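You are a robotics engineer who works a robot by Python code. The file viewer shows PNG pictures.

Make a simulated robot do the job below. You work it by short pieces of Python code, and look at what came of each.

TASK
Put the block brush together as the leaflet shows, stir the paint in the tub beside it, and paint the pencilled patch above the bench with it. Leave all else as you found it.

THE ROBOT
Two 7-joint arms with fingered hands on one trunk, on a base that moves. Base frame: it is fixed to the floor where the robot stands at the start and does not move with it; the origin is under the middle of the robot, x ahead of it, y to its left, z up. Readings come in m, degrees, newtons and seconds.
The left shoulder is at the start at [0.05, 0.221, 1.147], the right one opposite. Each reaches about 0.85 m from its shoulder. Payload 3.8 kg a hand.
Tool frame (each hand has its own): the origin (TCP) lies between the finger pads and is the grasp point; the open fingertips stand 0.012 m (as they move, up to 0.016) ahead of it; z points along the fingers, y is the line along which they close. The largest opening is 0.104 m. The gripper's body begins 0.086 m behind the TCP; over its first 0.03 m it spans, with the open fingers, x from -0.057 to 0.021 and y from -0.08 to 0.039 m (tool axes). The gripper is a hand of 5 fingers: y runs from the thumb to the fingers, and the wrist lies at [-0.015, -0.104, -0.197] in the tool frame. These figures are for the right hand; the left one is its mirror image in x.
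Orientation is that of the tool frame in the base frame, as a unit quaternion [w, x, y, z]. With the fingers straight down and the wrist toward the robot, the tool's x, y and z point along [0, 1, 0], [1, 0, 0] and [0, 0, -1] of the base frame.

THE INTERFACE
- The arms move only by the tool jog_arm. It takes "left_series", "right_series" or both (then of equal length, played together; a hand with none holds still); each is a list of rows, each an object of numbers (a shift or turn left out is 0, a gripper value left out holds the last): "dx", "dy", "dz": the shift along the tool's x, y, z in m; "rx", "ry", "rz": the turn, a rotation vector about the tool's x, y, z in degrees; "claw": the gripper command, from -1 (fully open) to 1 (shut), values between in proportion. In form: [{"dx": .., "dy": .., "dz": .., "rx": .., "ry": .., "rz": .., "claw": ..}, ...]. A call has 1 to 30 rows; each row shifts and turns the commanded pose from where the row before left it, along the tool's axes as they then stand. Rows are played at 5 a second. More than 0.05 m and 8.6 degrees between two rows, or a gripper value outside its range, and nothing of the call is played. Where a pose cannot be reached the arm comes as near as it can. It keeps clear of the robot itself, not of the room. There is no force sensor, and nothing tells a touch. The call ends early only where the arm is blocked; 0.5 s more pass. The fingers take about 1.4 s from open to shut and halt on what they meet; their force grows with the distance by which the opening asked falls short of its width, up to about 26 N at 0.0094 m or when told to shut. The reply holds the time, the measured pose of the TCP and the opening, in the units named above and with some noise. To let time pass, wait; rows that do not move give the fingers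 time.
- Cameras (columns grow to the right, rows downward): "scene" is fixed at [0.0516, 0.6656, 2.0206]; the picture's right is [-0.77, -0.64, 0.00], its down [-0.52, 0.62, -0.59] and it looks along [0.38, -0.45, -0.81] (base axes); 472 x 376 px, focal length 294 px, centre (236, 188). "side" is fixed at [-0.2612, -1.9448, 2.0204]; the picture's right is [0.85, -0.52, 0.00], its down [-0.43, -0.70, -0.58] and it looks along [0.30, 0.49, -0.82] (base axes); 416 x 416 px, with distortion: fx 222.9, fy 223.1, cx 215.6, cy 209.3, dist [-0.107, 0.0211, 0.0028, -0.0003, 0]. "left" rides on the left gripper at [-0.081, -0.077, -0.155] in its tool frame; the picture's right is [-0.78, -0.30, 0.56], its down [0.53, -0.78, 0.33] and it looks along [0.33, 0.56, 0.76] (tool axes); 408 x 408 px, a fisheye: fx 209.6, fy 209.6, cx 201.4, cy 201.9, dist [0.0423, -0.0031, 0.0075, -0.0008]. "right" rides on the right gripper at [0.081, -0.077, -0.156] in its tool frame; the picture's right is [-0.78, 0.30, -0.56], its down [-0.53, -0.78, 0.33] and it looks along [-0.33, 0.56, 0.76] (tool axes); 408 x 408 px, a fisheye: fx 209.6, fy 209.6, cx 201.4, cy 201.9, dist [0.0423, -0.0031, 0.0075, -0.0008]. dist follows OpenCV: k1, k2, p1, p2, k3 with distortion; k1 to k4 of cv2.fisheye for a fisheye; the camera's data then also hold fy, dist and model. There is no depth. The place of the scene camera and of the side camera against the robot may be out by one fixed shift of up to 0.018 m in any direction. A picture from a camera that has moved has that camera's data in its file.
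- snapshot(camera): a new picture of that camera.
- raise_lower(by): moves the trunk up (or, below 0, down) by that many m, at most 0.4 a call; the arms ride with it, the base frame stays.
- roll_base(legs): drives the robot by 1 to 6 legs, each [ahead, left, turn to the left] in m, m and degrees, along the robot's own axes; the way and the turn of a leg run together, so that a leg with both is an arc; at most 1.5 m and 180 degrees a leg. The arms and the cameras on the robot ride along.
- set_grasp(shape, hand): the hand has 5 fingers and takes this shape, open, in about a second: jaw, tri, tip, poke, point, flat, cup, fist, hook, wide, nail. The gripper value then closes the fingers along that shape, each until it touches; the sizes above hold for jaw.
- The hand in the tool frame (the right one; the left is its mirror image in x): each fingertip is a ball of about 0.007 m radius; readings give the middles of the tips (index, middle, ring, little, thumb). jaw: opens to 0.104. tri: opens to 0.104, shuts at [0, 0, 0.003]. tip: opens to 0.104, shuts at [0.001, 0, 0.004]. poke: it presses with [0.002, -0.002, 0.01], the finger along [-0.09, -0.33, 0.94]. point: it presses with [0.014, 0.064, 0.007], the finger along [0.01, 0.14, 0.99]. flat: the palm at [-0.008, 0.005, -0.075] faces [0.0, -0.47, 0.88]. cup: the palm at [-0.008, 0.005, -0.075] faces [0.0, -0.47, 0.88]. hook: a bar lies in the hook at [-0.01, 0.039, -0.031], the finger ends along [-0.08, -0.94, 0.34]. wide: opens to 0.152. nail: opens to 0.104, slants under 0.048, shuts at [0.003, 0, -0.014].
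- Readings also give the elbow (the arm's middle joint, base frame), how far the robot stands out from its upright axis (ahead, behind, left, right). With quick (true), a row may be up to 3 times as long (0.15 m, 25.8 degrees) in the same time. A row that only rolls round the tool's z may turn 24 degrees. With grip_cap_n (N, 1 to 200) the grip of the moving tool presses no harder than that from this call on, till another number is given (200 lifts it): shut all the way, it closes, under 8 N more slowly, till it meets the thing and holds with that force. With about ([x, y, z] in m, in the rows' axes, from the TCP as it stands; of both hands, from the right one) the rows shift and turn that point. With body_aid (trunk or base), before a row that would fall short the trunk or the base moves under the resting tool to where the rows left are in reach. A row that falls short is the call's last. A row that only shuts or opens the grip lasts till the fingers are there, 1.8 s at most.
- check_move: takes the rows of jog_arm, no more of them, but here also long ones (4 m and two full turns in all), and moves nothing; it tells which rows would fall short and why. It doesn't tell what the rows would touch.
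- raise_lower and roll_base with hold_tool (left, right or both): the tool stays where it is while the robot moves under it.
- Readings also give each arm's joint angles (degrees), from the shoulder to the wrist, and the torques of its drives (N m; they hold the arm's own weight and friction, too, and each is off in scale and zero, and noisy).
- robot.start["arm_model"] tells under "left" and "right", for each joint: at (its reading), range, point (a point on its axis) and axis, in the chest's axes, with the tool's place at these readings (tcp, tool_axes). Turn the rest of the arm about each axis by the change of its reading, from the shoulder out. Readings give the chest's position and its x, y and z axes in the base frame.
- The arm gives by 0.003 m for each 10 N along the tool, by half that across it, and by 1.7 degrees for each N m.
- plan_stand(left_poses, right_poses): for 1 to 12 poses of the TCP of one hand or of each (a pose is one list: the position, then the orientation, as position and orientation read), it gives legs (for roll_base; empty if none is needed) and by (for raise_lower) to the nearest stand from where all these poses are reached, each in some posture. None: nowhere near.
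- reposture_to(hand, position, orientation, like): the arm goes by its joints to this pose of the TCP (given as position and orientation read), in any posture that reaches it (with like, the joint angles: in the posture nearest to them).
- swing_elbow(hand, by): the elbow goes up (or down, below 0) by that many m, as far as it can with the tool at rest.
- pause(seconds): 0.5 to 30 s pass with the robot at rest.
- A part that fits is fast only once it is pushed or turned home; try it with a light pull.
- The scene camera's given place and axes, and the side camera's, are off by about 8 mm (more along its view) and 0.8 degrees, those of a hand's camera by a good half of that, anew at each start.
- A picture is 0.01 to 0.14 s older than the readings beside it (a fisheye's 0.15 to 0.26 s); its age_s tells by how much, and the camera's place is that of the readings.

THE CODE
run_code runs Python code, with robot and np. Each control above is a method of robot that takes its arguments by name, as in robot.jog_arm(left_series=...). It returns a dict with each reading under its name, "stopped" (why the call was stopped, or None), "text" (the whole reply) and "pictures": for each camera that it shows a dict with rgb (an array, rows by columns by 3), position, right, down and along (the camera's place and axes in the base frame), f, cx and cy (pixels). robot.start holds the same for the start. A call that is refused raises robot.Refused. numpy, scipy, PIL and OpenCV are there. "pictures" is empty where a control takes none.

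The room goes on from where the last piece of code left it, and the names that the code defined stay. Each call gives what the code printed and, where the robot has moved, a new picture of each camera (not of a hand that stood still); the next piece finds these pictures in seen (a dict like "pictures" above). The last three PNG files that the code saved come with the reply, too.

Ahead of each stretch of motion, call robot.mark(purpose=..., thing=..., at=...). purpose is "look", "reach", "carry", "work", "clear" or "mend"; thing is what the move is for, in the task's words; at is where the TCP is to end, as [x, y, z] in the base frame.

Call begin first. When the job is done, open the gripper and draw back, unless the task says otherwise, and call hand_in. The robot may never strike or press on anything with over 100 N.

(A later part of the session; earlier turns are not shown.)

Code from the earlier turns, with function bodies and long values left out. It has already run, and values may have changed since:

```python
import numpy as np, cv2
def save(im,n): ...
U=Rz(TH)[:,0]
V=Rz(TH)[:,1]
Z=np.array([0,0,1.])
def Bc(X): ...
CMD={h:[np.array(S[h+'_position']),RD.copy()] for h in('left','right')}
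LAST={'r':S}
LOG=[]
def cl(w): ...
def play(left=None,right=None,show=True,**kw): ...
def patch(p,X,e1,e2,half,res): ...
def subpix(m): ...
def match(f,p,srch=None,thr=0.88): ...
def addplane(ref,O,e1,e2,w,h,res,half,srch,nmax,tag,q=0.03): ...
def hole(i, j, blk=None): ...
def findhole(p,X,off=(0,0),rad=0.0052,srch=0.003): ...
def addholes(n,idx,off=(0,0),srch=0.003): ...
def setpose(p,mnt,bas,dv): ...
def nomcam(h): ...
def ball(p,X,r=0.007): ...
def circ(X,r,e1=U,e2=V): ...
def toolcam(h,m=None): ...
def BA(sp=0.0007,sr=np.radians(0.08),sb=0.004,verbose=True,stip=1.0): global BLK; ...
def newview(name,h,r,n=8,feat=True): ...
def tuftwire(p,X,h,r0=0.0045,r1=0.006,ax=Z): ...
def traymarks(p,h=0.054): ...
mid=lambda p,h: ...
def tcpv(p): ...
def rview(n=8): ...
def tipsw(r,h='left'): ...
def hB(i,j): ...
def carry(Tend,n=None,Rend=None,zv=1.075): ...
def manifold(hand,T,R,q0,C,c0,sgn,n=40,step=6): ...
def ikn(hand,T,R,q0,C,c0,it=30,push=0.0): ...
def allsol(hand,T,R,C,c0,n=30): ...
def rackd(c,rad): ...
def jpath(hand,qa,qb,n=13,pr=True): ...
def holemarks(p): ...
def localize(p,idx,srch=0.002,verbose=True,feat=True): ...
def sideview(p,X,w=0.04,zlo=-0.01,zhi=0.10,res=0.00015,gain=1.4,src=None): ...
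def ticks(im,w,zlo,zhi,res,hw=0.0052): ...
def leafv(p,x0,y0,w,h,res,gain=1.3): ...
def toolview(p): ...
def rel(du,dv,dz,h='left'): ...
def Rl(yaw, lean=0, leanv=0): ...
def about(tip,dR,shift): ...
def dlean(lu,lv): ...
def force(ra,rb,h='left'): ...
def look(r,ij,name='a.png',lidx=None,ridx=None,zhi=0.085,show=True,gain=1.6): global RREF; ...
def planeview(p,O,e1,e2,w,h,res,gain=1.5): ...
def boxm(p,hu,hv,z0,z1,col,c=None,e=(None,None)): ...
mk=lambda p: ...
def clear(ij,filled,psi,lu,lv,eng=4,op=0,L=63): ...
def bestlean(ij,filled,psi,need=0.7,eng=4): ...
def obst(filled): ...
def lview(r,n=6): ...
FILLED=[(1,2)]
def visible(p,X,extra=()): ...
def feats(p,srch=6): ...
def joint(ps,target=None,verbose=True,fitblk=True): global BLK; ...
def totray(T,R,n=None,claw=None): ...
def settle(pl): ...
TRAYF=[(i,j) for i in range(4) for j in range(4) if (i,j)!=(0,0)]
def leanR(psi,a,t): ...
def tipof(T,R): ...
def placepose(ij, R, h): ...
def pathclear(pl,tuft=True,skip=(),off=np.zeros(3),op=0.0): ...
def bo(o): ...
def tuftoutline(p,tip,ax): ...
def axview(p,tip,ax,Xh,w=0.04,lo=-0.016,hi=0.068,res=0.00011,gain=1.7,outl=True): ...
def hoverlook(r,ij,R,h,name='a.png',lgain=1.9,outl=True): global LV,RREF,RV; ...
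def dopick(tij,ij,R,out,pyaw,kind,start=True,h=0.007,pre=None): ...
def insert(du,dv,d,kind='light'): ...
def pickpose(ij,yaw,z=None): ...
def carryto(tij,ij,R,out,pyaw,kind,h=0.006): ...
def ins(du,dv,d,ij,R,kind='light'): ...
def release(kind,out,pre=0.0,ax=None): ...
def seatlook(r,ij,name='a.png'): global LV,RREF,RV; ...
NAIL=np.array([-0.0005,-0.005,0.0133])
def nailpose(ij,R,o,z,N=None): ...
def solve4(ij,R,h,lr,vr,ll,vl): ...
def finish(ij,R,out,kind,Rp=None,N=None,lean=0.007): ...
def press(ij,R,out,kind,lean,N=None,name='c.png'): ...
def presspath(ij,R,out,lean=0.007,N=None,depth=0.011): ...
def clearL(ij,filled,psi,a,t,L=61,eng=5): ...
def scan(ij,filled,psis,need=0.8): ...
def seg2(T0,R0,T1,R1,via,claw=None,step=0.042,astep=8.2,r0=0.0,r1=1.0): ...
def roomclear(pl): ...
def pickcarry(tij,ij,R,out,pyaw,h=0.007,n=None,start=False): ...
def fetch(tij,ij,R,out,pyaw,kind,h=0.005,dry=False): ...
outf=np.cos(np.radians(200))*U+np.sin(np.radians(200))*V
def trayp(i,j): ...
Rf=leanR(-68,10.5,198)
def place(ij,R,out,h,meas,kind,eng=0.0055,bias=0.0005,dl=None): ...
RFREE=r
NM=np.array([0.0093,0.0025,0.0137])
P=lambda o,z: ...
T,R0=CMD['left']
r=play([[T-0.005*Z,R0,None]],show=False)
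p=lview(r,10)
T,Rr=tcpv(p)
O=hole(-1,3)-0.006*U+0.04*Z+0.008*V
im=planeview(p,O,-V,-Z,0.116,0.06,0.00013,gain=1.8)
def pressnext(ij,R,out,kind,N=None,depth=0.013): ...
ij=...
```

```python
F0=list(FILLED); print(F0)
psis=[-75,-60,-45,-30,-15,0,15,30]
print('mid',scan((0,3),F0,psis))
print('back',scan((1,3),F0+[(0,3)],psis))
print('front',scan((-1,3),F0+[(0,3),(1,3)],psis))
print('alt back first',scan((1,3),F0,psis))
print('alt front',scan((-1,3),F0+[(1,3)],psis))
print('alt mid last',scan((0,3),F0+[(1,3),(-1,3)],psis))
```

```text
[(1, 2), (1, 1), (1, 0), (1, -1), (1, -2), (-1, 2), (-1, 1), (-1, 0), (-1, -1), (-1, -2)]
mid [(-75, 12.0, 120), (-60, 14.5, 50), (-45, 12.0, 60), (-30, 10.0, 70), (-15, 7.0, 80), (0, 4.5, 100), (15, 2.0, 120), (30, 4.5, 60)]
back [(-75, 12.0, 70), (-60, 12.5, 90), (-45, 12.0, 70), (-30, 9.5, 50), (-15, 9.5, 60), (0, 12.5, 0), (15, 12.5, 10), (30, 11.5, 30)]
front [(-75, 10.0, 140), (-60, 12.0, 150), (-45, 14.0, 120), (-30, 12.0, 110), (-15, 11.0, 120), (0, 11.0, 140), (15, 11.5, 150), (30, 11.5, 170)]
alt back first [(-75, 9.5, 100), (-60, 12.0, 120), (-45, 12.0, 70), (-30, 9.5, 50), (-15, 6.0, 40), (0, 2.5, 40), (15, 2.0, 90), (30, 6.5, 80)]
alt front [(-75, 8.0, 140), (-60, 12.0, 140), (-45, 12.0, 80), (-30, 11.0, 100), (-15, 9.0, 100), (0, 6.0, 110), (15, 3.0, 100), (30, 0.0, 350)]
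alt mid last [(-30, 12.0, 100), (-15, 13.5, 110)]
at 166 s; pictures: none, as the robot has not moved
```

```python
zf=Rf[:,2]; a=np.degrees(np.arccos(-zf[2])); t=np.degrees(np.arctan2(-zf@V,-zf@U)); print(a,t)
print('front used',clearL((-1,0),[(1, 2), (1, 1), (1, 0), (1, -1), (1, -2), (-1, 2), (-1, 1)],-68,a,t), clearL((-1,0),[(1, 2), (1, 1), (1, 0), (1, -1), (1, -2), (-1, 2), (-1, 1)],-68,a,t,L=62.2,eng=5.5))
def scan2(ij,filled,psis,need=0.3,L=62.2,eng=5.5):
    o=[]
    for psi in psis:
        for a in np.arange(0,15,0.5):
            m,t=max((clearL(ij,filled,psi,a,t,L,eng),t) for t in range(0,360,15))
            if m>=need: o.append((psi,float(a),t)); break
    return o
psis=[-75,-45,-30,-15,0,15,30]
import itertools
for side in (3,-3):
  for i in (0,1,-1):
    others=[k for k in (0,1,-1) if k!=i]
    for n in range(3):
        for c in itertools.combinations(others,n):
            print(side,i,c,scan2((i,side),F0+[(k,side) for k in c],psis))
```

```text
10.499999999999991 -162.0
front used 1.1241134961894783 1.601023714301494
3 0 () [(-75, 11.5, 120), (-45, 11.5, 60), (-30, 9.0, 60), (-15, 6.5, 75), (0, 3.5, 105), (15, 1.5, 120), (30, 4.0, 60)]
3 0 (1,) [(-75, 13.5, 120), (-45, 14.5, 105), (-30, 11.5, 105), (-15, 10.0, 120), (0, 9.5, 135), (15, 10.5, 150), (30, 12.0, 150)]
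3 0 (-1,) [(-45, 11.5, 60), (-30, 9.0, 60), (-15, 9.0, 60), (0, 13.0, 45), (15, 12.0, 15), (30, 10.5, 30)]
3 0 (1, -1) [(-45, 14.5, 105), (-30, 11.5, 105), (-15, 13.5, 120)]
3 1 () [(-75, 8.5, 105), (-45, 11.0, 75), (-30, 9.0, 45), (-15, 5.5, 45), (0, 2.0, 45), (15, 1.5, 90), (30, 5.5, 75)]
3 1 (0,) [(-75, 10.5, 75), (-45, 11.0, 75), (-30, 9.0, 45), (-15, 9.0, 60), (0, 12.0, 0), (15, 11.5, 15), (30, 10.5, 30)]
3 1 (-1,) [(-75, 8.5, 105), (-45, 11.0, 75), (-30, 9.0, 45), (-15, 5.5, 45), (0, 2.0, 45), (15, 1.5, 90), (30, 5.5, 75)]
3 1 (0, -1) [(-75, 10.5, 75), (-45, 11.0, 75), (-30, 9.0, 45), (-15, 9.0, 60), (0, 12.0, 0), (15, 11.5, 15), (30, 10.5, 30)]
3 -1 () [(-75, 7.5, 135), (-45, 11.0, 75), (-30, 10.0, 90), (-15, 8.0, 105), (0, 5.5, 105), (15, 2.5, 105), (30, 0.0, 345)]
3 -1 (0,) [(-75, 9.0, 150), (-45, 13.5, 120), (-30, 11.0, 105), (-15, 10.0, 120), (0, 9.5, 135), (15, 10.5, 150), (30, 10.0, 180)]
3 -1 (1,) [(-75, 7.5, 135), (-45, 11.0, 75), (-30, 10.0, 90), (-15, 8.0, 105), (0, 5.5, 105), (15, 2.5, 105), (30, 0.0, 345)]
3 -1 (0, 1) [(-75, 9.0, 150), (-45, 13.5, 120), (-30, 11.0, 105), (-15, 10.0, 120), (0, 9.5, 135), (15, 10.5, 150), (30, 10.0, 180)]
-3 0 () [(-75, 10.5, 240), (-45, 6.0, 285), (-30, 4.0, 300), (-15, 1.5, 240), (0, 3.5, 255), (15, 6.5, 285), (30, 9.0, 300)]
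-3 0 (1,) [(-75, 10.5, 240), (-45, 11.0, 240), (-30, 12.0, 210), (-15, 10.5, 210), (0, 9.5, 225), (15, 10.0, 240), (30, 11.5, 255)]
-3 0 (-1,) [(-75, 13.0, 270), (-45, 11.5, 315), (-30, 10.5, 330), (-15, 12.0, 345), (0, 13.0, 315), (15, 9.0, 300), (30, 9.0, 300)]
-3 0 (1, -1) [(-75, 13.0, 270), (15, 13.5, 240), (30, 11.5, 255)]
-3 1 () [(-75, 11.5, 255), (-45, 7.5, 300), (-30, 5.5, 285), (-15, 1.5, 270), (0, 2.0, 315), (15, 5.5, 315), (30, 9.0, 315)]
-3 1 (0,) [(-75, 12.5, 270), (-45, 10.0, 315), (-30, 10.5, 330), (-15, 11.5, 345), (0, 12.0, 0), (15, 9.0, 300), (30, 9.0, 315)]
-3 1 (-1,) [(-75, 11.5, 255), (-45, 7.5, 300), (-30, 5.5, 285), (-15, 1.5, 270), (0, 2.0, 315), (15, 5.5, 315), (30, 9.0, 315)]
-3 1 (0, -1) [(-75, 12.5, 270), (-45, 10.0, 315), (-30, 10.5, 330), (-15, 11.5, 345), (0, 12.0, 0), (15, 9.0, 300), (30, 9.0, 315)]
-3 -1 () [(-75, 10.0, 210), (-45, 2.5, 210), (-30, 0.0, 345), (-15, 2.5, 255), (0, 5.5, 255), (15, 8.0, 255), (30, 10.0, 270)]
-3 -1 (0,) [(-75, 10.0, 210), (-45, 9.5, 210), (-30, 10.0, 180), (-15, 10.5, 210), (0, 9.5, 225), (15, 10.0, 240), (30, 11.0, 255)]
-3 -1 (1,) [(-75, 10.0, 210), (-45, 2.5, 210), (-30, 0.0, 345), (-15, 2.5, 255), (0, 5.5, 255), (15, 8.0, 255), (30, 10.0, 270)]
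-3 -1 (0, 1) [(-75, 10.0, 210), (-45, 9.5, 210), (-30, 10.0, 180), (-15, 10.5, 210), (0, 9.5, 225), (15, 10.0, 240), (30, 11.0, 255)]
at 166 s; pictures: none, as the robot has not moved
```

```python
def vismargin(ij,filled,R,h=0.005):
    T=placepose(ij,R,h); C=T+R@np.array([-0.081,-0.077,-0.155]); b0=(Bc(hole(*ij))-Bc(hole(0,0)))*1000; d=(Bc(C)-Bc(hole(*ij)))*1000
    m=99
    for o in obst(filled):
        zs=np.linspace(12,o[2]-2,20); P=b0[:2]+zs[:,None]*d[:2]/d[2]
        m=min(m,(np.linalg.norm(P-o[:2],axis=1)-6.8).min())
    return m
def cands(ij,filled,psis,need=1.0,vis=3.5):
    out=[]
    for psi in psis:
        for a in np.arange(0,13,0.5):
            c=[(min(clearL(ij,filled,psi,a,t,62.2,5.5),1.5),vismargin(ij,filled,leanR(psi,a,t)),t) for t in range(0,360,10)]
            c=[x for x in c if x[0]>=need and x[1]>=vis]
            if c: x=max(c); out.append((psi,float(a),x[2],round(float(x[0]),1),round(float(x[1]),1))); break
    return out
ps=[-30,-22,-15,-8,0,8,15]
print('back',cands((1,3),F0,ps))
print('mid after back',cands((0,3),F0+[(1,3)],ps,need=0.7))
print('mid first',cands((0,3),F0,ps))
print('back after mid',cands((1,3),F0+[(0,3)],ps,need=0.7,vis=0))
print('front last',cands((-1,3),F0+[(1,3),(0,3)],ps+[-75,-68],need=0.7))
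```

```text
back [(-30, 10.0, 50, 1.5, 9.7), (-22, 8.0, 40, 1.2, 3.7), (-15, 7.5, 80, 1.4, 3.7), (-8, 10.0, 110, 1.5, 3.6)]
mid after back [(-30, 12.0, 100, 1.1, 11.7), (-22, 10.5, 110, 0.8, 8.5), (-15, 10.5, 120, 0.8, 6.0), (-8, 11.0, 130, 1.0, 3.5)]
mid first [(-30, 10.0, 70, 1.3, 10.8), (-22, 8.5, 70, 1.1, 6.8), (-15, 7.5, 80, 1.4, 3.6), (-8, 10.0, 110, 1.5, 3.5), (0, 12.0, 50, 1.5, 3.7), (8, 12.0, 60, 1.5, 3.8)]
back after mid [(-30, 11.0, 0, 1.0, 0.9), (-22, 8.5, 20, 1.1, 0.8), (-15, 9.5, 40, 0.9, 1.0), (-8, 11.5, 50, 1.1, 2.0), (0, 12.5, 20, 1.0, 0.7)]
front last [(-30, 11.5, 110, 1.0, 11.6), (-22, 10.5, 110, 0.9, 10.5), (-15, 10.5, 120, 0.9, 9.7), (-8, 10.5, 130, 0.8, 8.9), (0, 10.5, 140, 0.8, 7.9), (8, 10.5, 150, 0.8, 6.8), (15, 11.0, 150, 0.9, 5.9), (-75, 10.0, 140, 1.0, 15.7), (-68, 9.5, 150, 0.8, 14.8)]
at 166 s; pictures: none, as the robot has not moved
```

```python
def outv(t): return np.cos(np.radians(t))*U+np.sin(np.radians(t))*V
R1=leanR(-15,7.5,80); o1=outv(80); OFFB=np.array([0.0022,0.0009,0.0003])
for t in TRAYF: print(t,end=' '); fetch(t,(1,3),R1,o1,0,'dark',dry=True)
```

```text
(0, 1) 13 15 clear (np.float64(0.013), 0) (np.float64(0.006), 13) 0.115 every row is in reach
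(1, 0) 13 14 clear (np.float64(0.0129), 0) (np.float64(0.006), 12) 0.123 every row is in reach
(1, 2) 14 16 clear (np.float64(0.0129), 0) (np.float64(0.006), 14) 0.071 every row is in reach
(2, 1) 13 15 clear (np.float64(0.0038), 11) (np.float64(0.006), 13) 0.082 every row is in reach
(2, 3) 15 16 clear (np.float64(0.0128), 0) (np.float64(0.006), 14) 0.028 every row is in reach
(3, 1) 13 15 clear (np.float64(0.0029), 11) (np.float64(0.006), 13) 0.04 every row is in reach
at 166 s; pictures: scene, side
```

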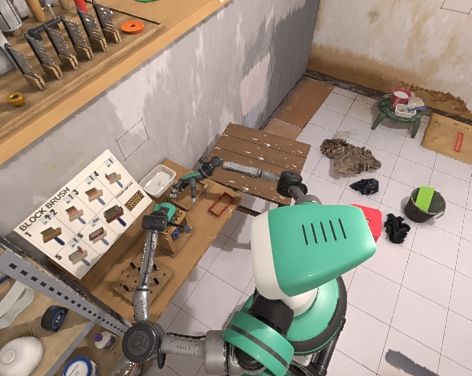

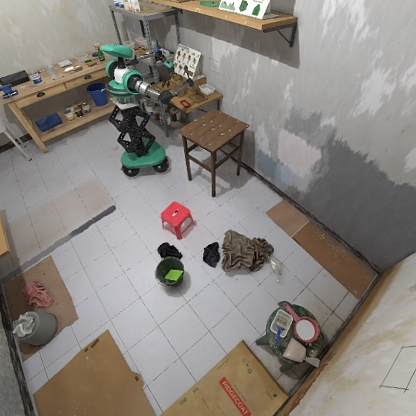

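```python
ij=(1,3); rh=fetch((1,0),ij,R1,o1,0,'dark')
print('reading-cmd',np.round((Bc(np.array(rh['left_position']))-Bc(CMD['left'][0]))*1000,1), np.round(rh['left_joint angles']))
```

```text
13 14 clear (np.float64(0.0129), 0) (np.float64(0.006), 12) 0.123 every row is in reach
grip 0.0055 [ 0.0068  0.0097 -0.011 ] [ 2.4 -0.1 -0.6]
t 173.7 stopped None chest [0.0791, 0.3339, 1.1541] base [0.0692, 0.3319, 9.0]
left B [0.0229 0.0615 1.0296] err mm [ 2.   0.1 -1.6] deg [0.04 0.09 0.48] w 0.0041 q [94.9, 30.1, -74.1, 90.7, 65.1, -73.2, 48.6]
fit [(61, 1, 0.03), (52, 3, 0.07)] BLK [  5.76   3.08 964.94   0.48]
model tip - aim mm [ 1.3  0.3 -2.3] tcp-cmd [ 3.1  1.  -1.9] eR [ 1.   -0.07] eL [ 0.48 -0.87]
reading-cmd [ 2.   0.1 -1.6] [ 95.  30. -74.  91.  65. -73.  49.]
at 174 s; pictures: scene, left, side, a.png
```

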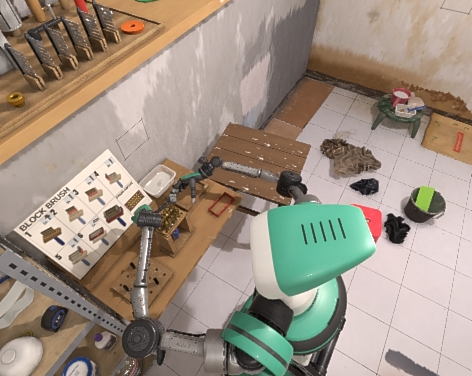

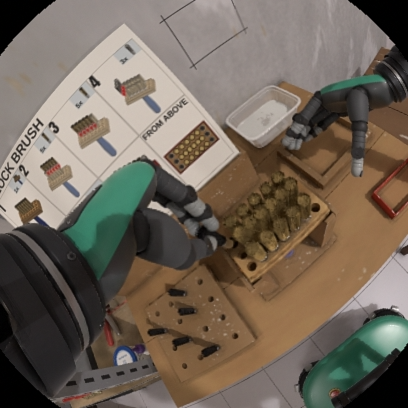

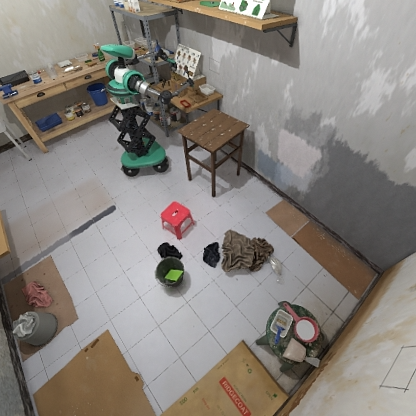

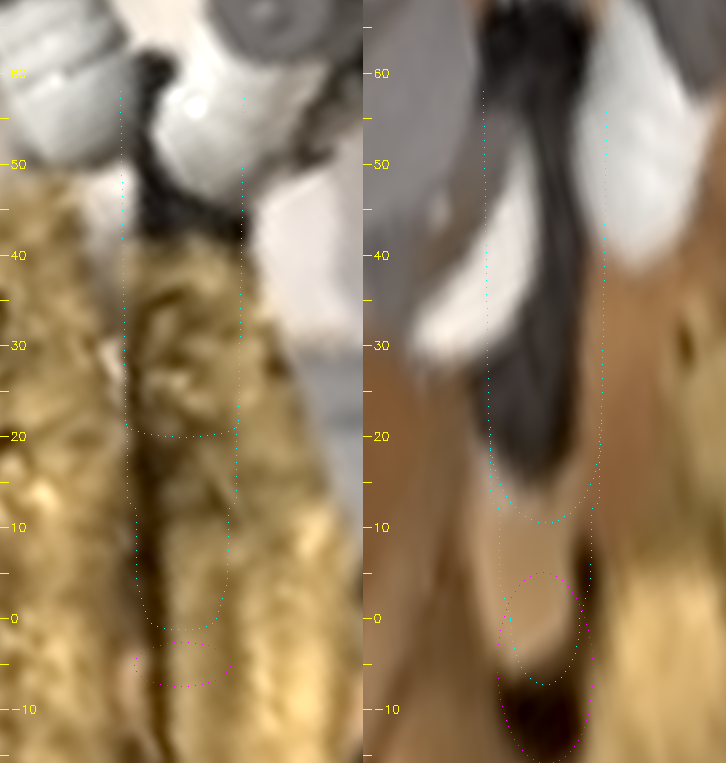

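```python
print(solve4(ij,R1,0.005,1.3,None,-2.1,2.6))
r=place(ij,R1,o1,0.005,(1.3,None,-2.1,2.6),'dark',bias=0.0003)
```

```text
lateral [1.54 3.19] along -2.8 res [ 0. -0.  0.]
(array([ 0.001 ,  0.0034, -0.0004]), np.float64(-0.002799142734401365))
lateral [1.54 3.19] along -2.8 res [ 0. -0.  0.]
fit [(58, 1, 0.02), (52, 3, 0.08)] BLK [  5.31   2.49 964.94   0.59]
model tip - aim mm [ 0.1 -0.9  0.7] tcp-cmd [ 2.7  1.8 -2.2] eR [ 1.   -0.07] eL [ 0.48 -0.87]
force [-2.   2.4  0.5] short mm -0.3
fit [(60, 1, 0.01), (52, 3, 0.04)] BLK [  5.36   2.46 964.94   0.52]
at 177 s; pictures: scene, left, side, b.png, a.png
```

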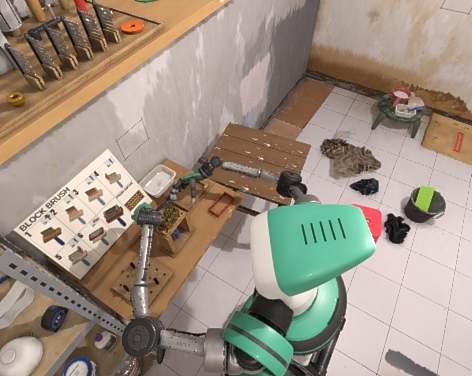

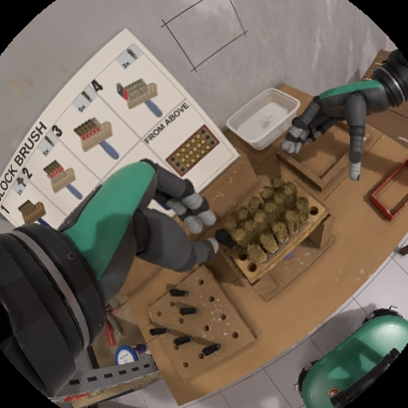

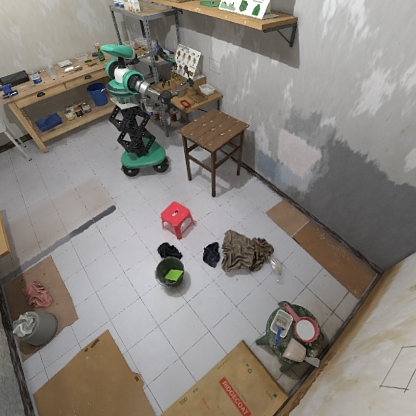

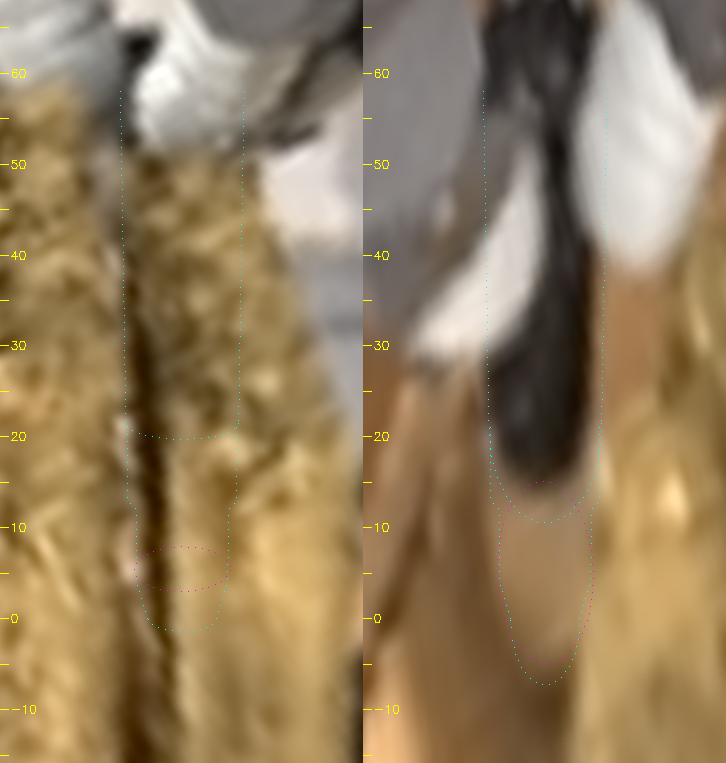

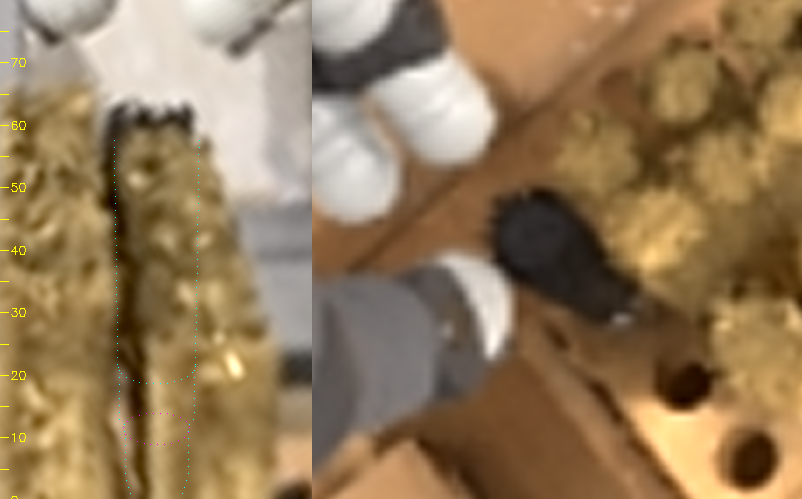

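```python
FILLED.append(ij); RFREE=LAST['r']
NI=np.array([-0.0083,0.0042,0.0132]); OFFB=np.array([0.0028,0.0013,-0.0018]); PB=np.zeros(3)
def pressflat(ij,R,kind,N,depth=0.013,o=np.zeros(3),name='a.png'):
    global RFREE
    T,R0=CMD['left']; P=lambda z:nailpose(ij,R,o,z,N); pl=[]
    if P(0.060)[2]-T[2]>0.003: pl=[[np.r_[T[:2],P(0.060)[2]],R0,None]]
    pl+=[[P(0.060),R,1.0],[P(0.058),R,None],[P(0.052),R,None],[P(0.053-depth),R,None],[P(0.053-depth),R,None]]
    robot.mark(purpose='work',thing='press the '+kind+' tuft home',at=pl[-1][0].tolist())
    r0=LAST['r']; r=play(pl,show=False); seatlook(r,ij,name); T,Rr=tcpv(LV); nl=(Bc(T+Rr@N)-hB(*ij))*1000
    print('press',ij,'force',force(r0,r),'nail',np.round(nl,1),np.round(np.array(r['left_fingertips'])[[0,1,4]]*1000,1).tolist()); return r
r=pressflat(ij,R1,'dark',NI,depth=0.012)
```

```text
fit [(60, 2, 0.23), (52, 3, 0.07)] BLK [  5.33   2.5  964.94   0.62]
press (1, 3) force [ 5.1 -0.5 14.7] nail [ 1.3  0.4 51.4] [[-7.5, 3.3, 3.1], [8.9, 2.8, 4.0], [0.2, -3.5, 3.1]]
at 178 s; pictures: scene, left, side, a.png
```

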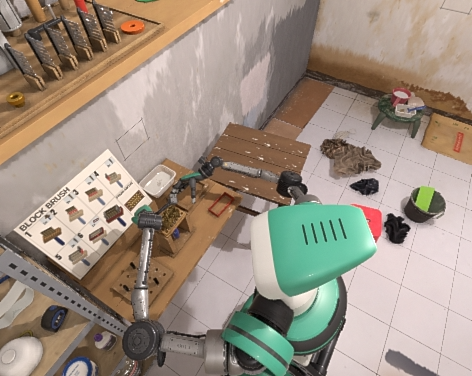

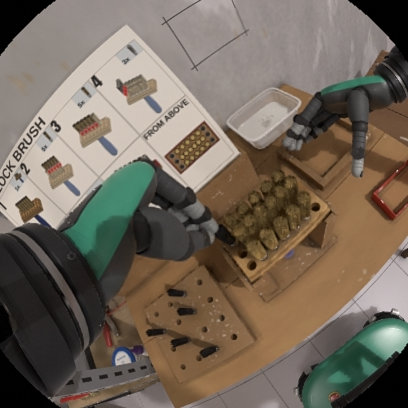

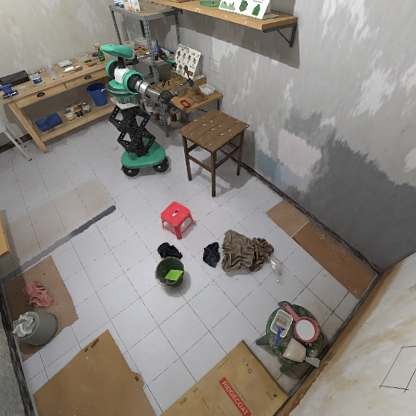

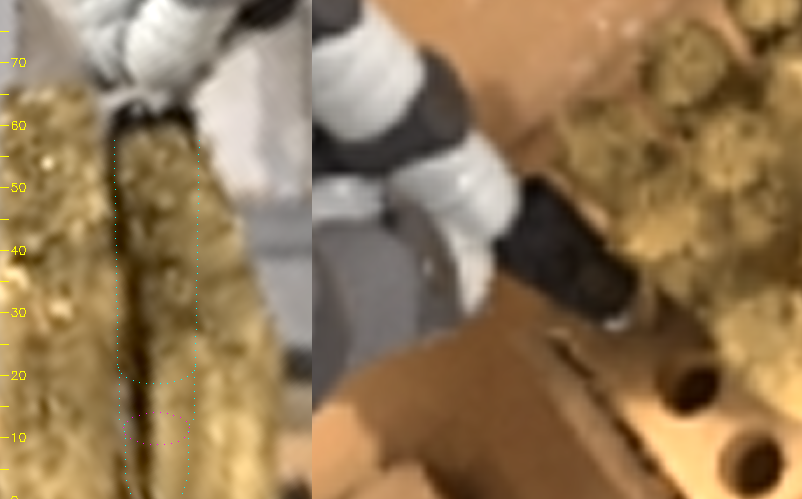

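```python
ij=(0,3); R2=leanR(-15,10.5,120); o2=outv(120); rh=fetch((0,1),ij,R2,o2,0,'dark')
```

```text
11 15 clear (np.float64(0.0211), 0) (np.float64(0.0032), 14) 0.115 every row is in reach
grip 0.0046 [ 0.0077  0.0111 -0.0118] [ 2.   1.2 -1.2]
t 185.3 stopped None chest [0.0791, 0.3345, 1.1535] base [0.0692, 0.3319, 9.0]
left B [-0.0036  0.0631  1.0317] err mm [ 2.6  0.9 -0.8] deg [-0.03  0.27  0.43] w 0.0038 q [94.1, 36.5, -75.0, 104.1, 58.2, -71.1, 57.5]
fit [(67, 2, 0.11), (51, 3, 0.04)] BLK [  5.24   2.58 964.94   0.6 ]
model tip - aim mm [-0.9  1.6  1.6] tcp-cmd [ 1.8  2.8 -0.1] eR [1.   0.04] eL [ 0.46 -0.87]
at 185 s; pictures: scene, left, side, a.png
```

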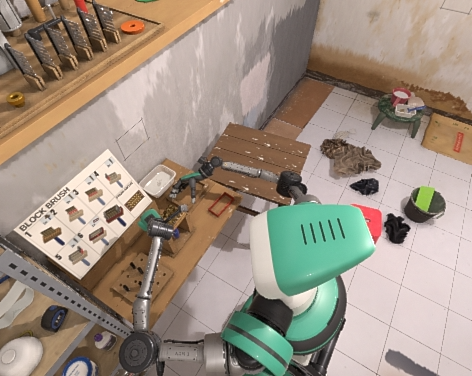

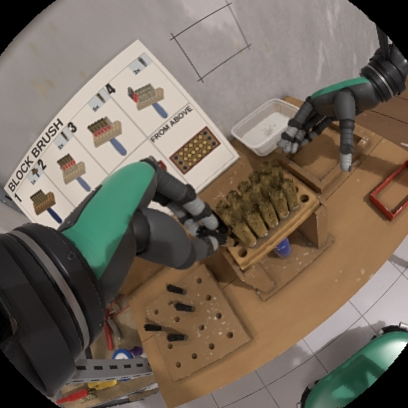

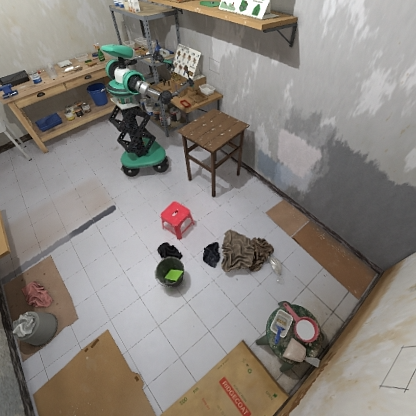

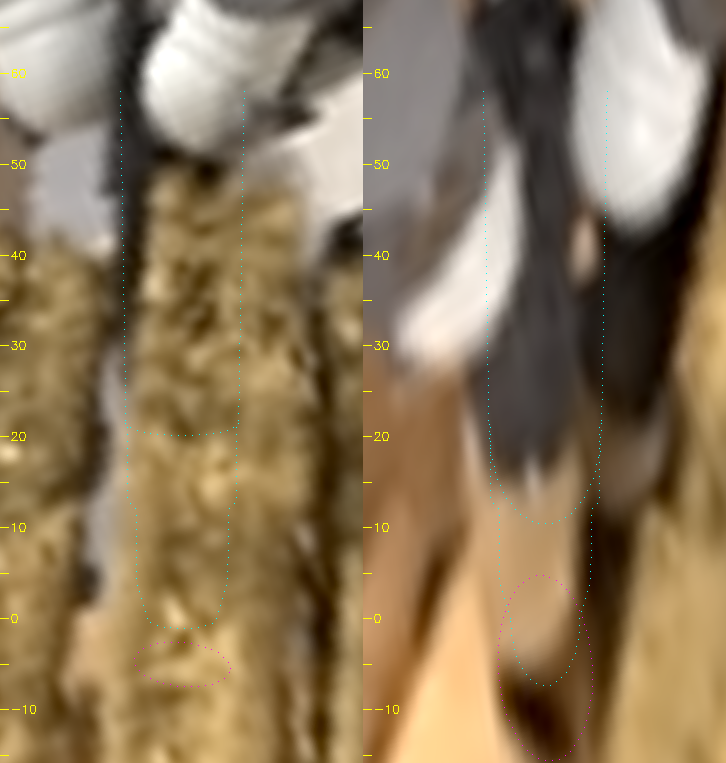

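```python
r=place(ij,R2,o2,0.005,(-1.1,None,-2.3,1.7),'dark',bias=0.0004)
```

```text
lateral [-1.15  1.95] along 1.89 res [-0.  0. -0.]
fit [(67, 2, 0.01), (52, 3, 0.08)] BLK [  5.31   1.98 964.94   0.53]
model tip - aim mm [ 1.5 -0.8 -0.6] tcp-cmd [ 3.2  1.7 -0.9] eR [1.   0.04] eL [ 0.48 -0.86]
force [ 0.7 -0.1 -0.3] short mm -0.8
fit [(67, 2, 0.05), (52, 3, 0.22)] BLK [  5.42   1.71 964.94   0.39]
at 188 s; pictures: scene, left, side, b.png, a.png
```

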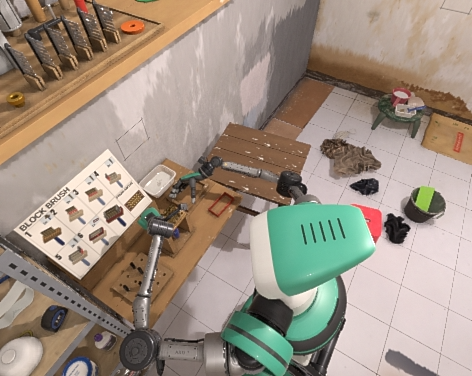

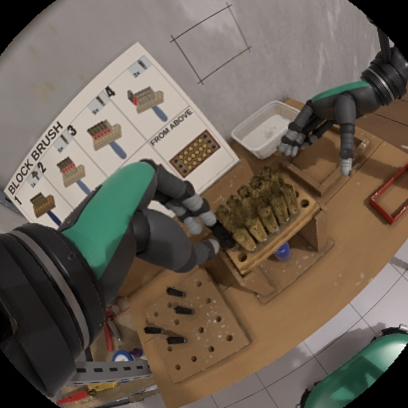

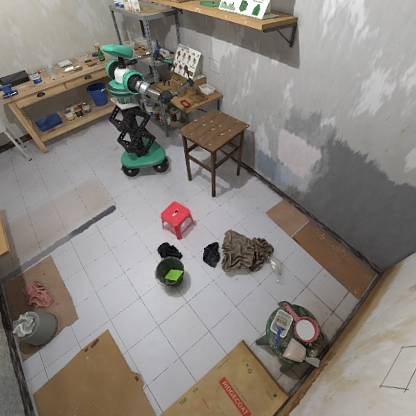

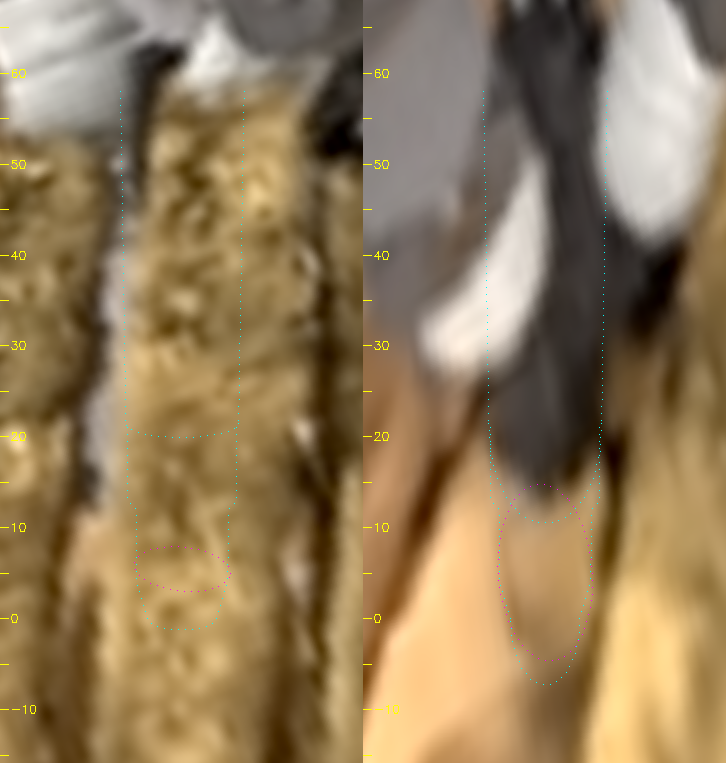

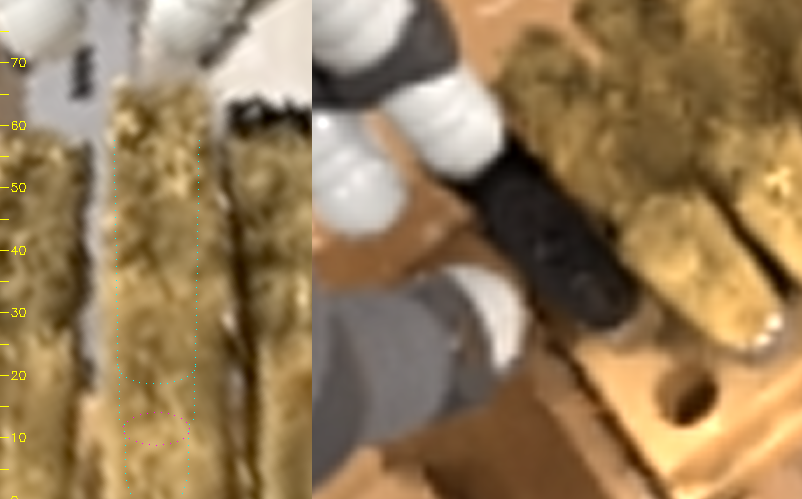

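```python
FILLED.append(ij); OFFB=np.array([0.0025,0.0035,-0.0006])
ij=(-1,3); rh=fetch((2,1),ij,R2,o2,0,'dark')
```

```text
11 15 clear (np.float64(0.0038), 9) (np.float64(0.0055), 14) 0.082 every row is in reach
grip 0.0058 [ 0.013   0.0085 -0.0101] [ 2.5  1.3 -0.1]
t 195.2 stopped None chest [0.0789, 0.3335, 1.1531] base [0.0692, 0.3319, 9.0]
left B [-0.0204  0.0587  1.0293] err mm [ 3.3 -0.4 -2. ] deg [ 0.06 -0.    0.13] w 0.0048 q [93.8, 37.3, -75.2, 107.7, 57.2, -72.0, 60.0]
fit [(68, 1, 0.04), (51, 3, 0.11)] BLK [  5.46   1.86 964.94   0.33]
model tip - aim mm [ 0.6 -2.8 -1.9] tcp-cmd [ 3.3  0.6 -2.4] eR [0.99 0.1 ] eL [ 0.49 -0.85]
at 195 s; pictures: scene, left, side, a.png
```

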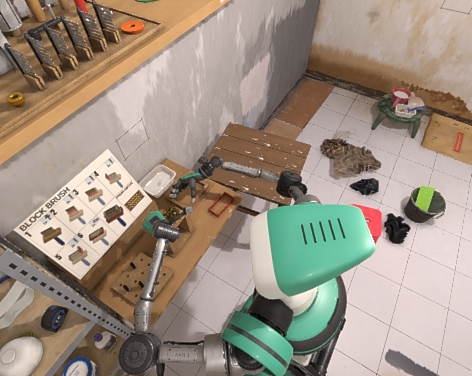

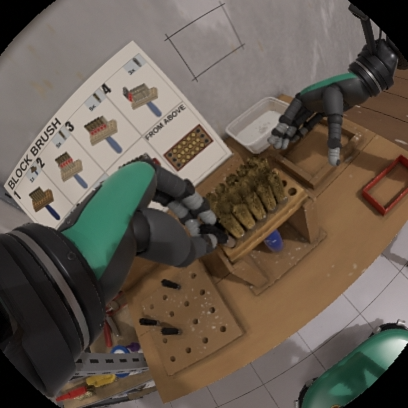

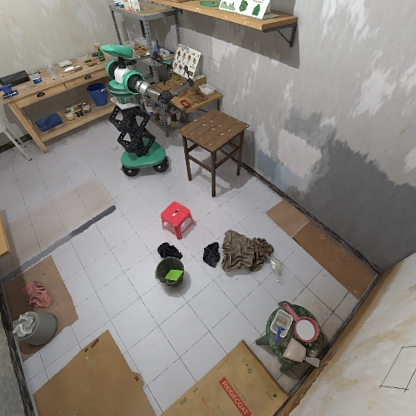

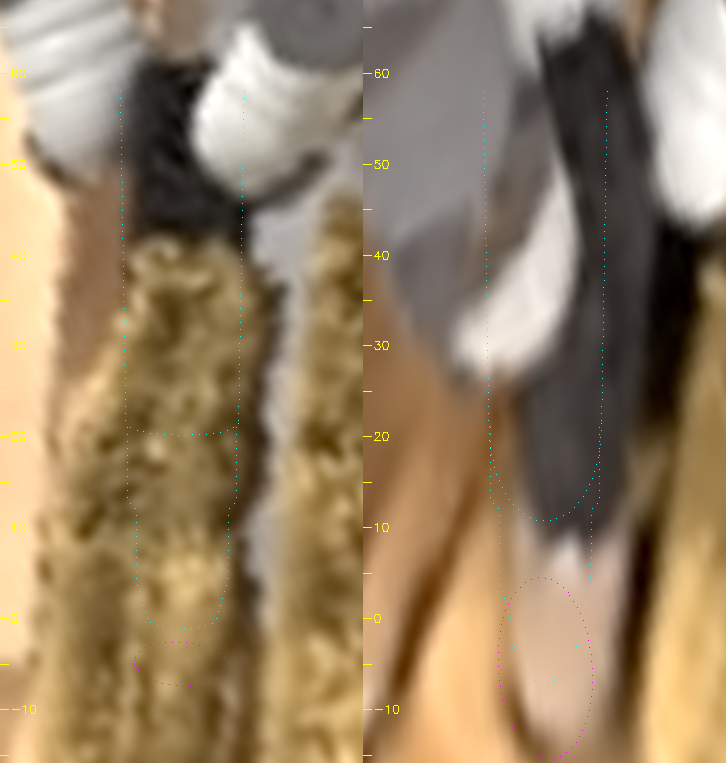

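```python
def place(ij,R,out,h,meas,kind,eng=0.0055,bias=0.0005,dl=None):
    lat,da=solve4(ij,R,h,*meas); T,Rc=CMD['left']; ax=R[:,2]
    if dl is not None: T,Rc=about(tipof(T,Rc),dlean(*dl),np.zeros(3))
    T1=T-lat+bias*out; d=h+da+eng; z0=(Bc(tcpv(LV)[0])-Bc(CMD['left'][0]))[2]
    pl=[[T1+ax*min(0.001,h+da-0.002),Rc,None],[T1+ax*(d-eng-0.001),Rc,None],[T1+ax*(d-0.002),Rc,None],[T1+ax*d,Rc,None]]
    robot.mark(purpose='carry',thing=kind+' tuft into its hole',at=pl[-1][0].tolist())
    r0=LAST['r']; r=play(pl,show=False); F=force(r0,r); hoverlook(r,ij,R,-eng,name='b.png'); z1=(Bc(tcpv(LV)[0])-Bc(CMD['left'][0]))[2]
    print('force',F,'short mm',round((z1-z0)*1000,1))
    if F[2]>2.8 or z1-z0>0.0024: print('NOT RELEASED'); return r
    if z1-z0>0.0005:
        T,Rc=CMD['left']; play([[T+ax*(z1-z0+0.0005),Rc,None]],show=False)
    return finish(ij,R,out,kind)
r=place(ij,R2,o2,0.005,(0.3,None,2.75,-5.6),'dark',bias=0.0003,eng=0.006)
```

```text
lateral [ 0.54 -2.81] along -3.9 res [ 0.  0. -0.]
fit [(68, 1, 0.02), (49, 3, 0.08)] BLK [  5.36   1.8  964.94   0.47]
model tip - aim mm [-0.5  0.9  4.8] tcp-cmd [2.6 0.8 0.8] eR [0.99 0.1 ] eL [ 0.46 -0.87]
force [-1.5  2.   4.4] short mm 3.2
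NOT RELEASED
at 196 s; pictures: scene, left, side, b.png
```

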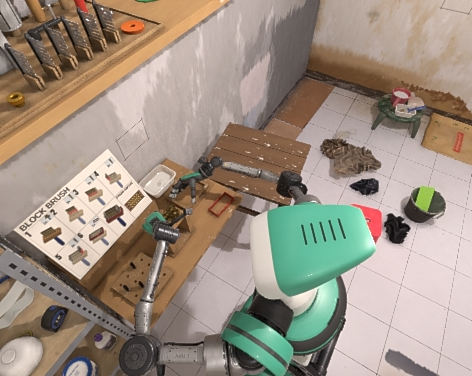

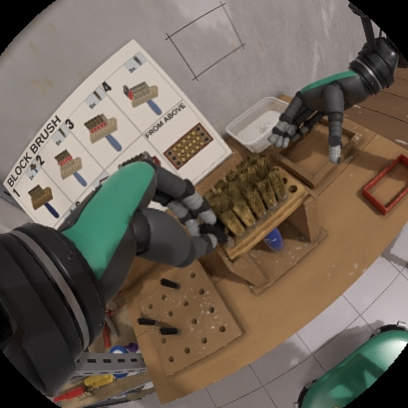

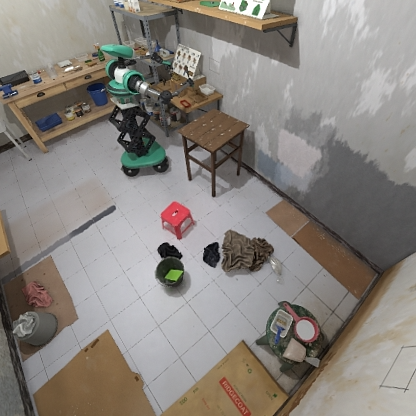

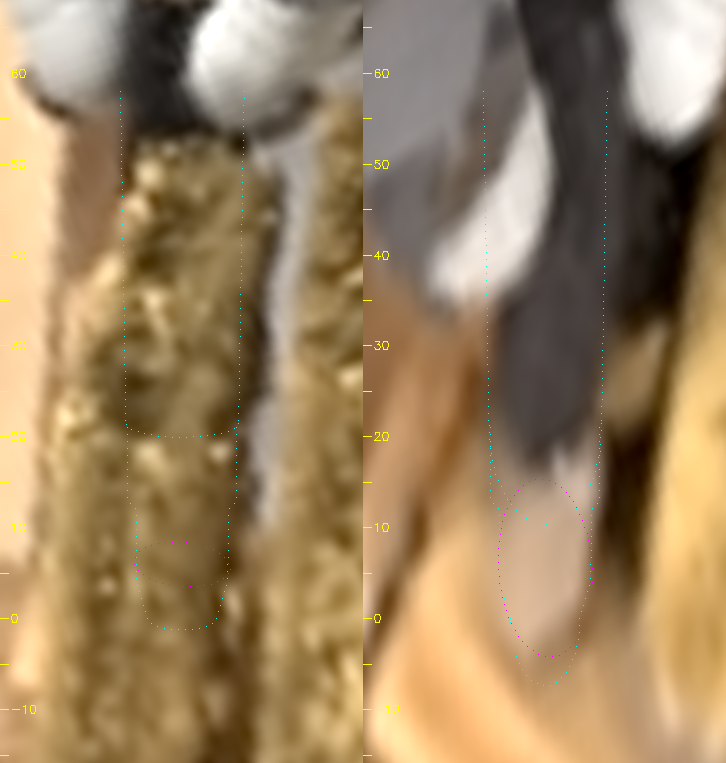

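```python
r0=LOG[-2][0]; T,Rc=CMD['left']; tip=tipof(T,Rc)
Tn,Rn=about(tip,dlean(-3,0),np.zeros(3))
Tm,Rm=about(tip,dlean(-2,0),-R2[:,2]*0.002)
robot.mark(purpose='carry',thing='dark tuft into its hole',at=Tn.tolist())
r=play([[Tm,Rm,None],[Tn,Rn,None],[Tn,Rn,None]],show=False); R2b=dlean(-3,0)@R2
print(force(r0,r)); _=hoverlook(r,ij,R2b,-0.006,name='b.png')
```

```text
[ 1.4 -0.6  0.8]
fit [(66, 1, 0.01), (52, 3, 0.13)] BLK [  5.27   1.87 964.94   0.57]
model tip - aim mm [-0.6  0.9  3.6] tcp-cmd [ 3.   0.8 -0.3] eR [0.98 0.12] eL [ 0.45 -0.87]
at 197 s; pictures: scene, left, side, b.png
```

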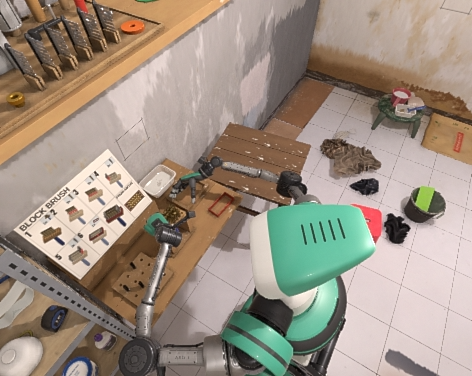

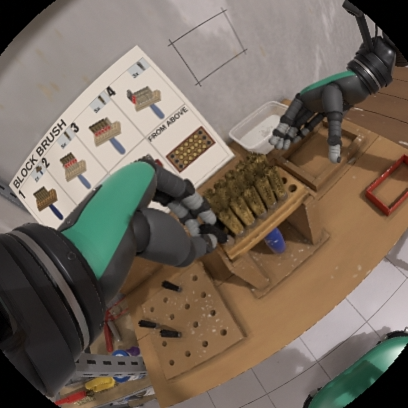

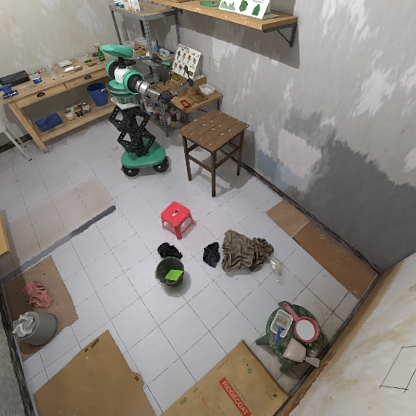

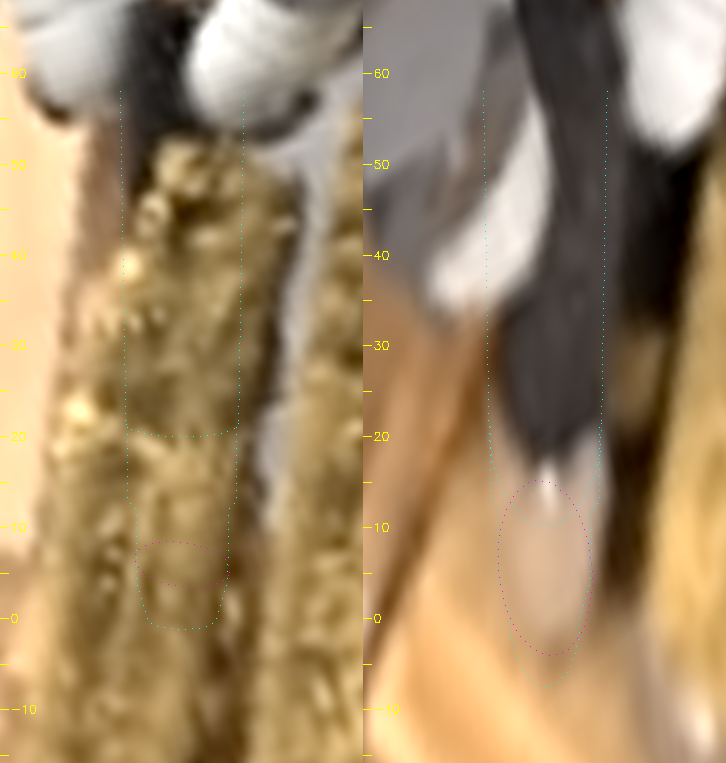

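```python
T,Rc=CMD['left']; ax=R2b[:,2]
r=play([[T+0.003*ax,Rc,None],[T+0.003*ax,Rc,None]],show=False); F=force(r0,r); print(F); _=hoverlook(r,ij,R2b,-0.006,name='b.png')
if F[2]<2.8: r=finish(ij,R2b,outv(135),'dark')
```

```text
[ 0.2 -0.3  0.9]
fit [(64, 1, 0.04), (53, 3, 0.08)] BLK [  5.37   1.94 964.94   0.45]
model tip - aim mm [-0.3  1.1  0.5] tcp-cmd [ 2.9  1.6 -0.5] eR [0.98 0.12] eL [ 0.44 -0.87]
fit [(66, 1, 0.02), (52, 3, 0.19)] BLK [  5.33   1.9  964.94   0.49]
at 200 s; pictures: scene, left, side, b.png, a.png
```

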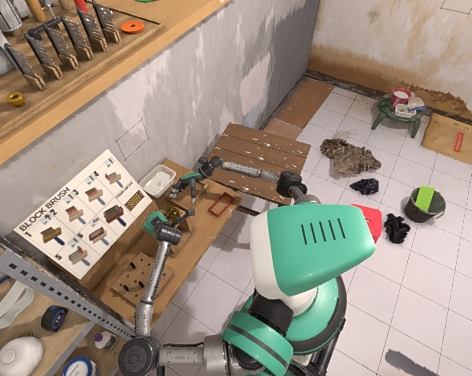

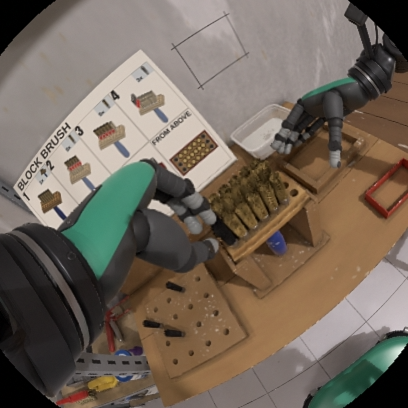

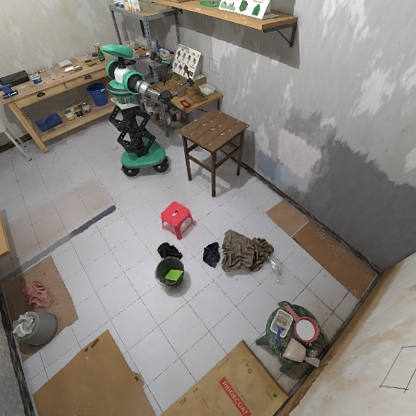

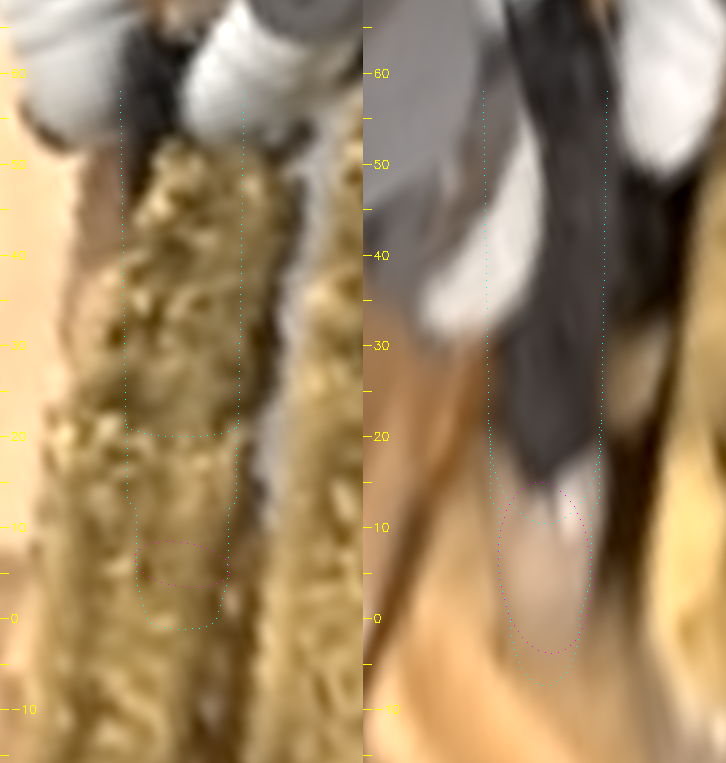

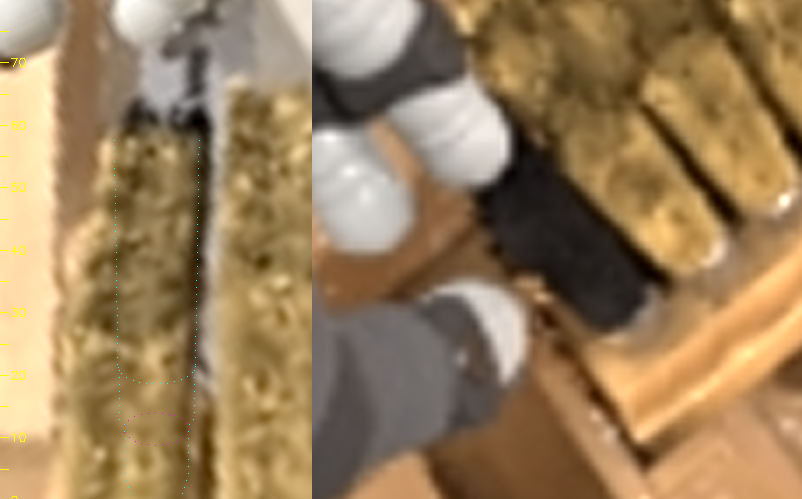

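```python
FILLED.append(ij); OFFB=np.array([0.003,0.0014,-0.0007]); RFREE=LAST['r']; Rp_=leanR(-15,10.5,110)
r=pressflat((-1,3),Rp_,'dark',NI,depth=0.0125,name='b.png')
ok=pressnext((0,3),Rp_,np.zeros(3),'dark',NI,depth=0.0125); seatlook(LAST['r'],(0,3),'a.png')
```

```text
fit [(68, 1, 0.04), (51, 3, 0.05)] BLK [  5.56   1.88 964.94   0.27]
press (-1, 3) force [ 4.3 -1.8 16.3] nail [-0.2 -0.2 51.1] [[-9.1, 1.2, 3.8], [9.0, 2.9, 3.7], [-0.8, -3.5, 2.8]]
press (0, 3) force [ 4.1  0.7 14.3] nail [-0.1  1.  50.9] [[-8.5, 0.7, 2.5], [9.0, 2.9, 3.7], [1.1, -5.5, 1.9]]
fit [(66, 1, 0.05), (53, 3, 0.12)] BLK [  5.5    1.74 964.94   0.38]
at 203 s; pictures: scene, left, side, b.png, a.png
```

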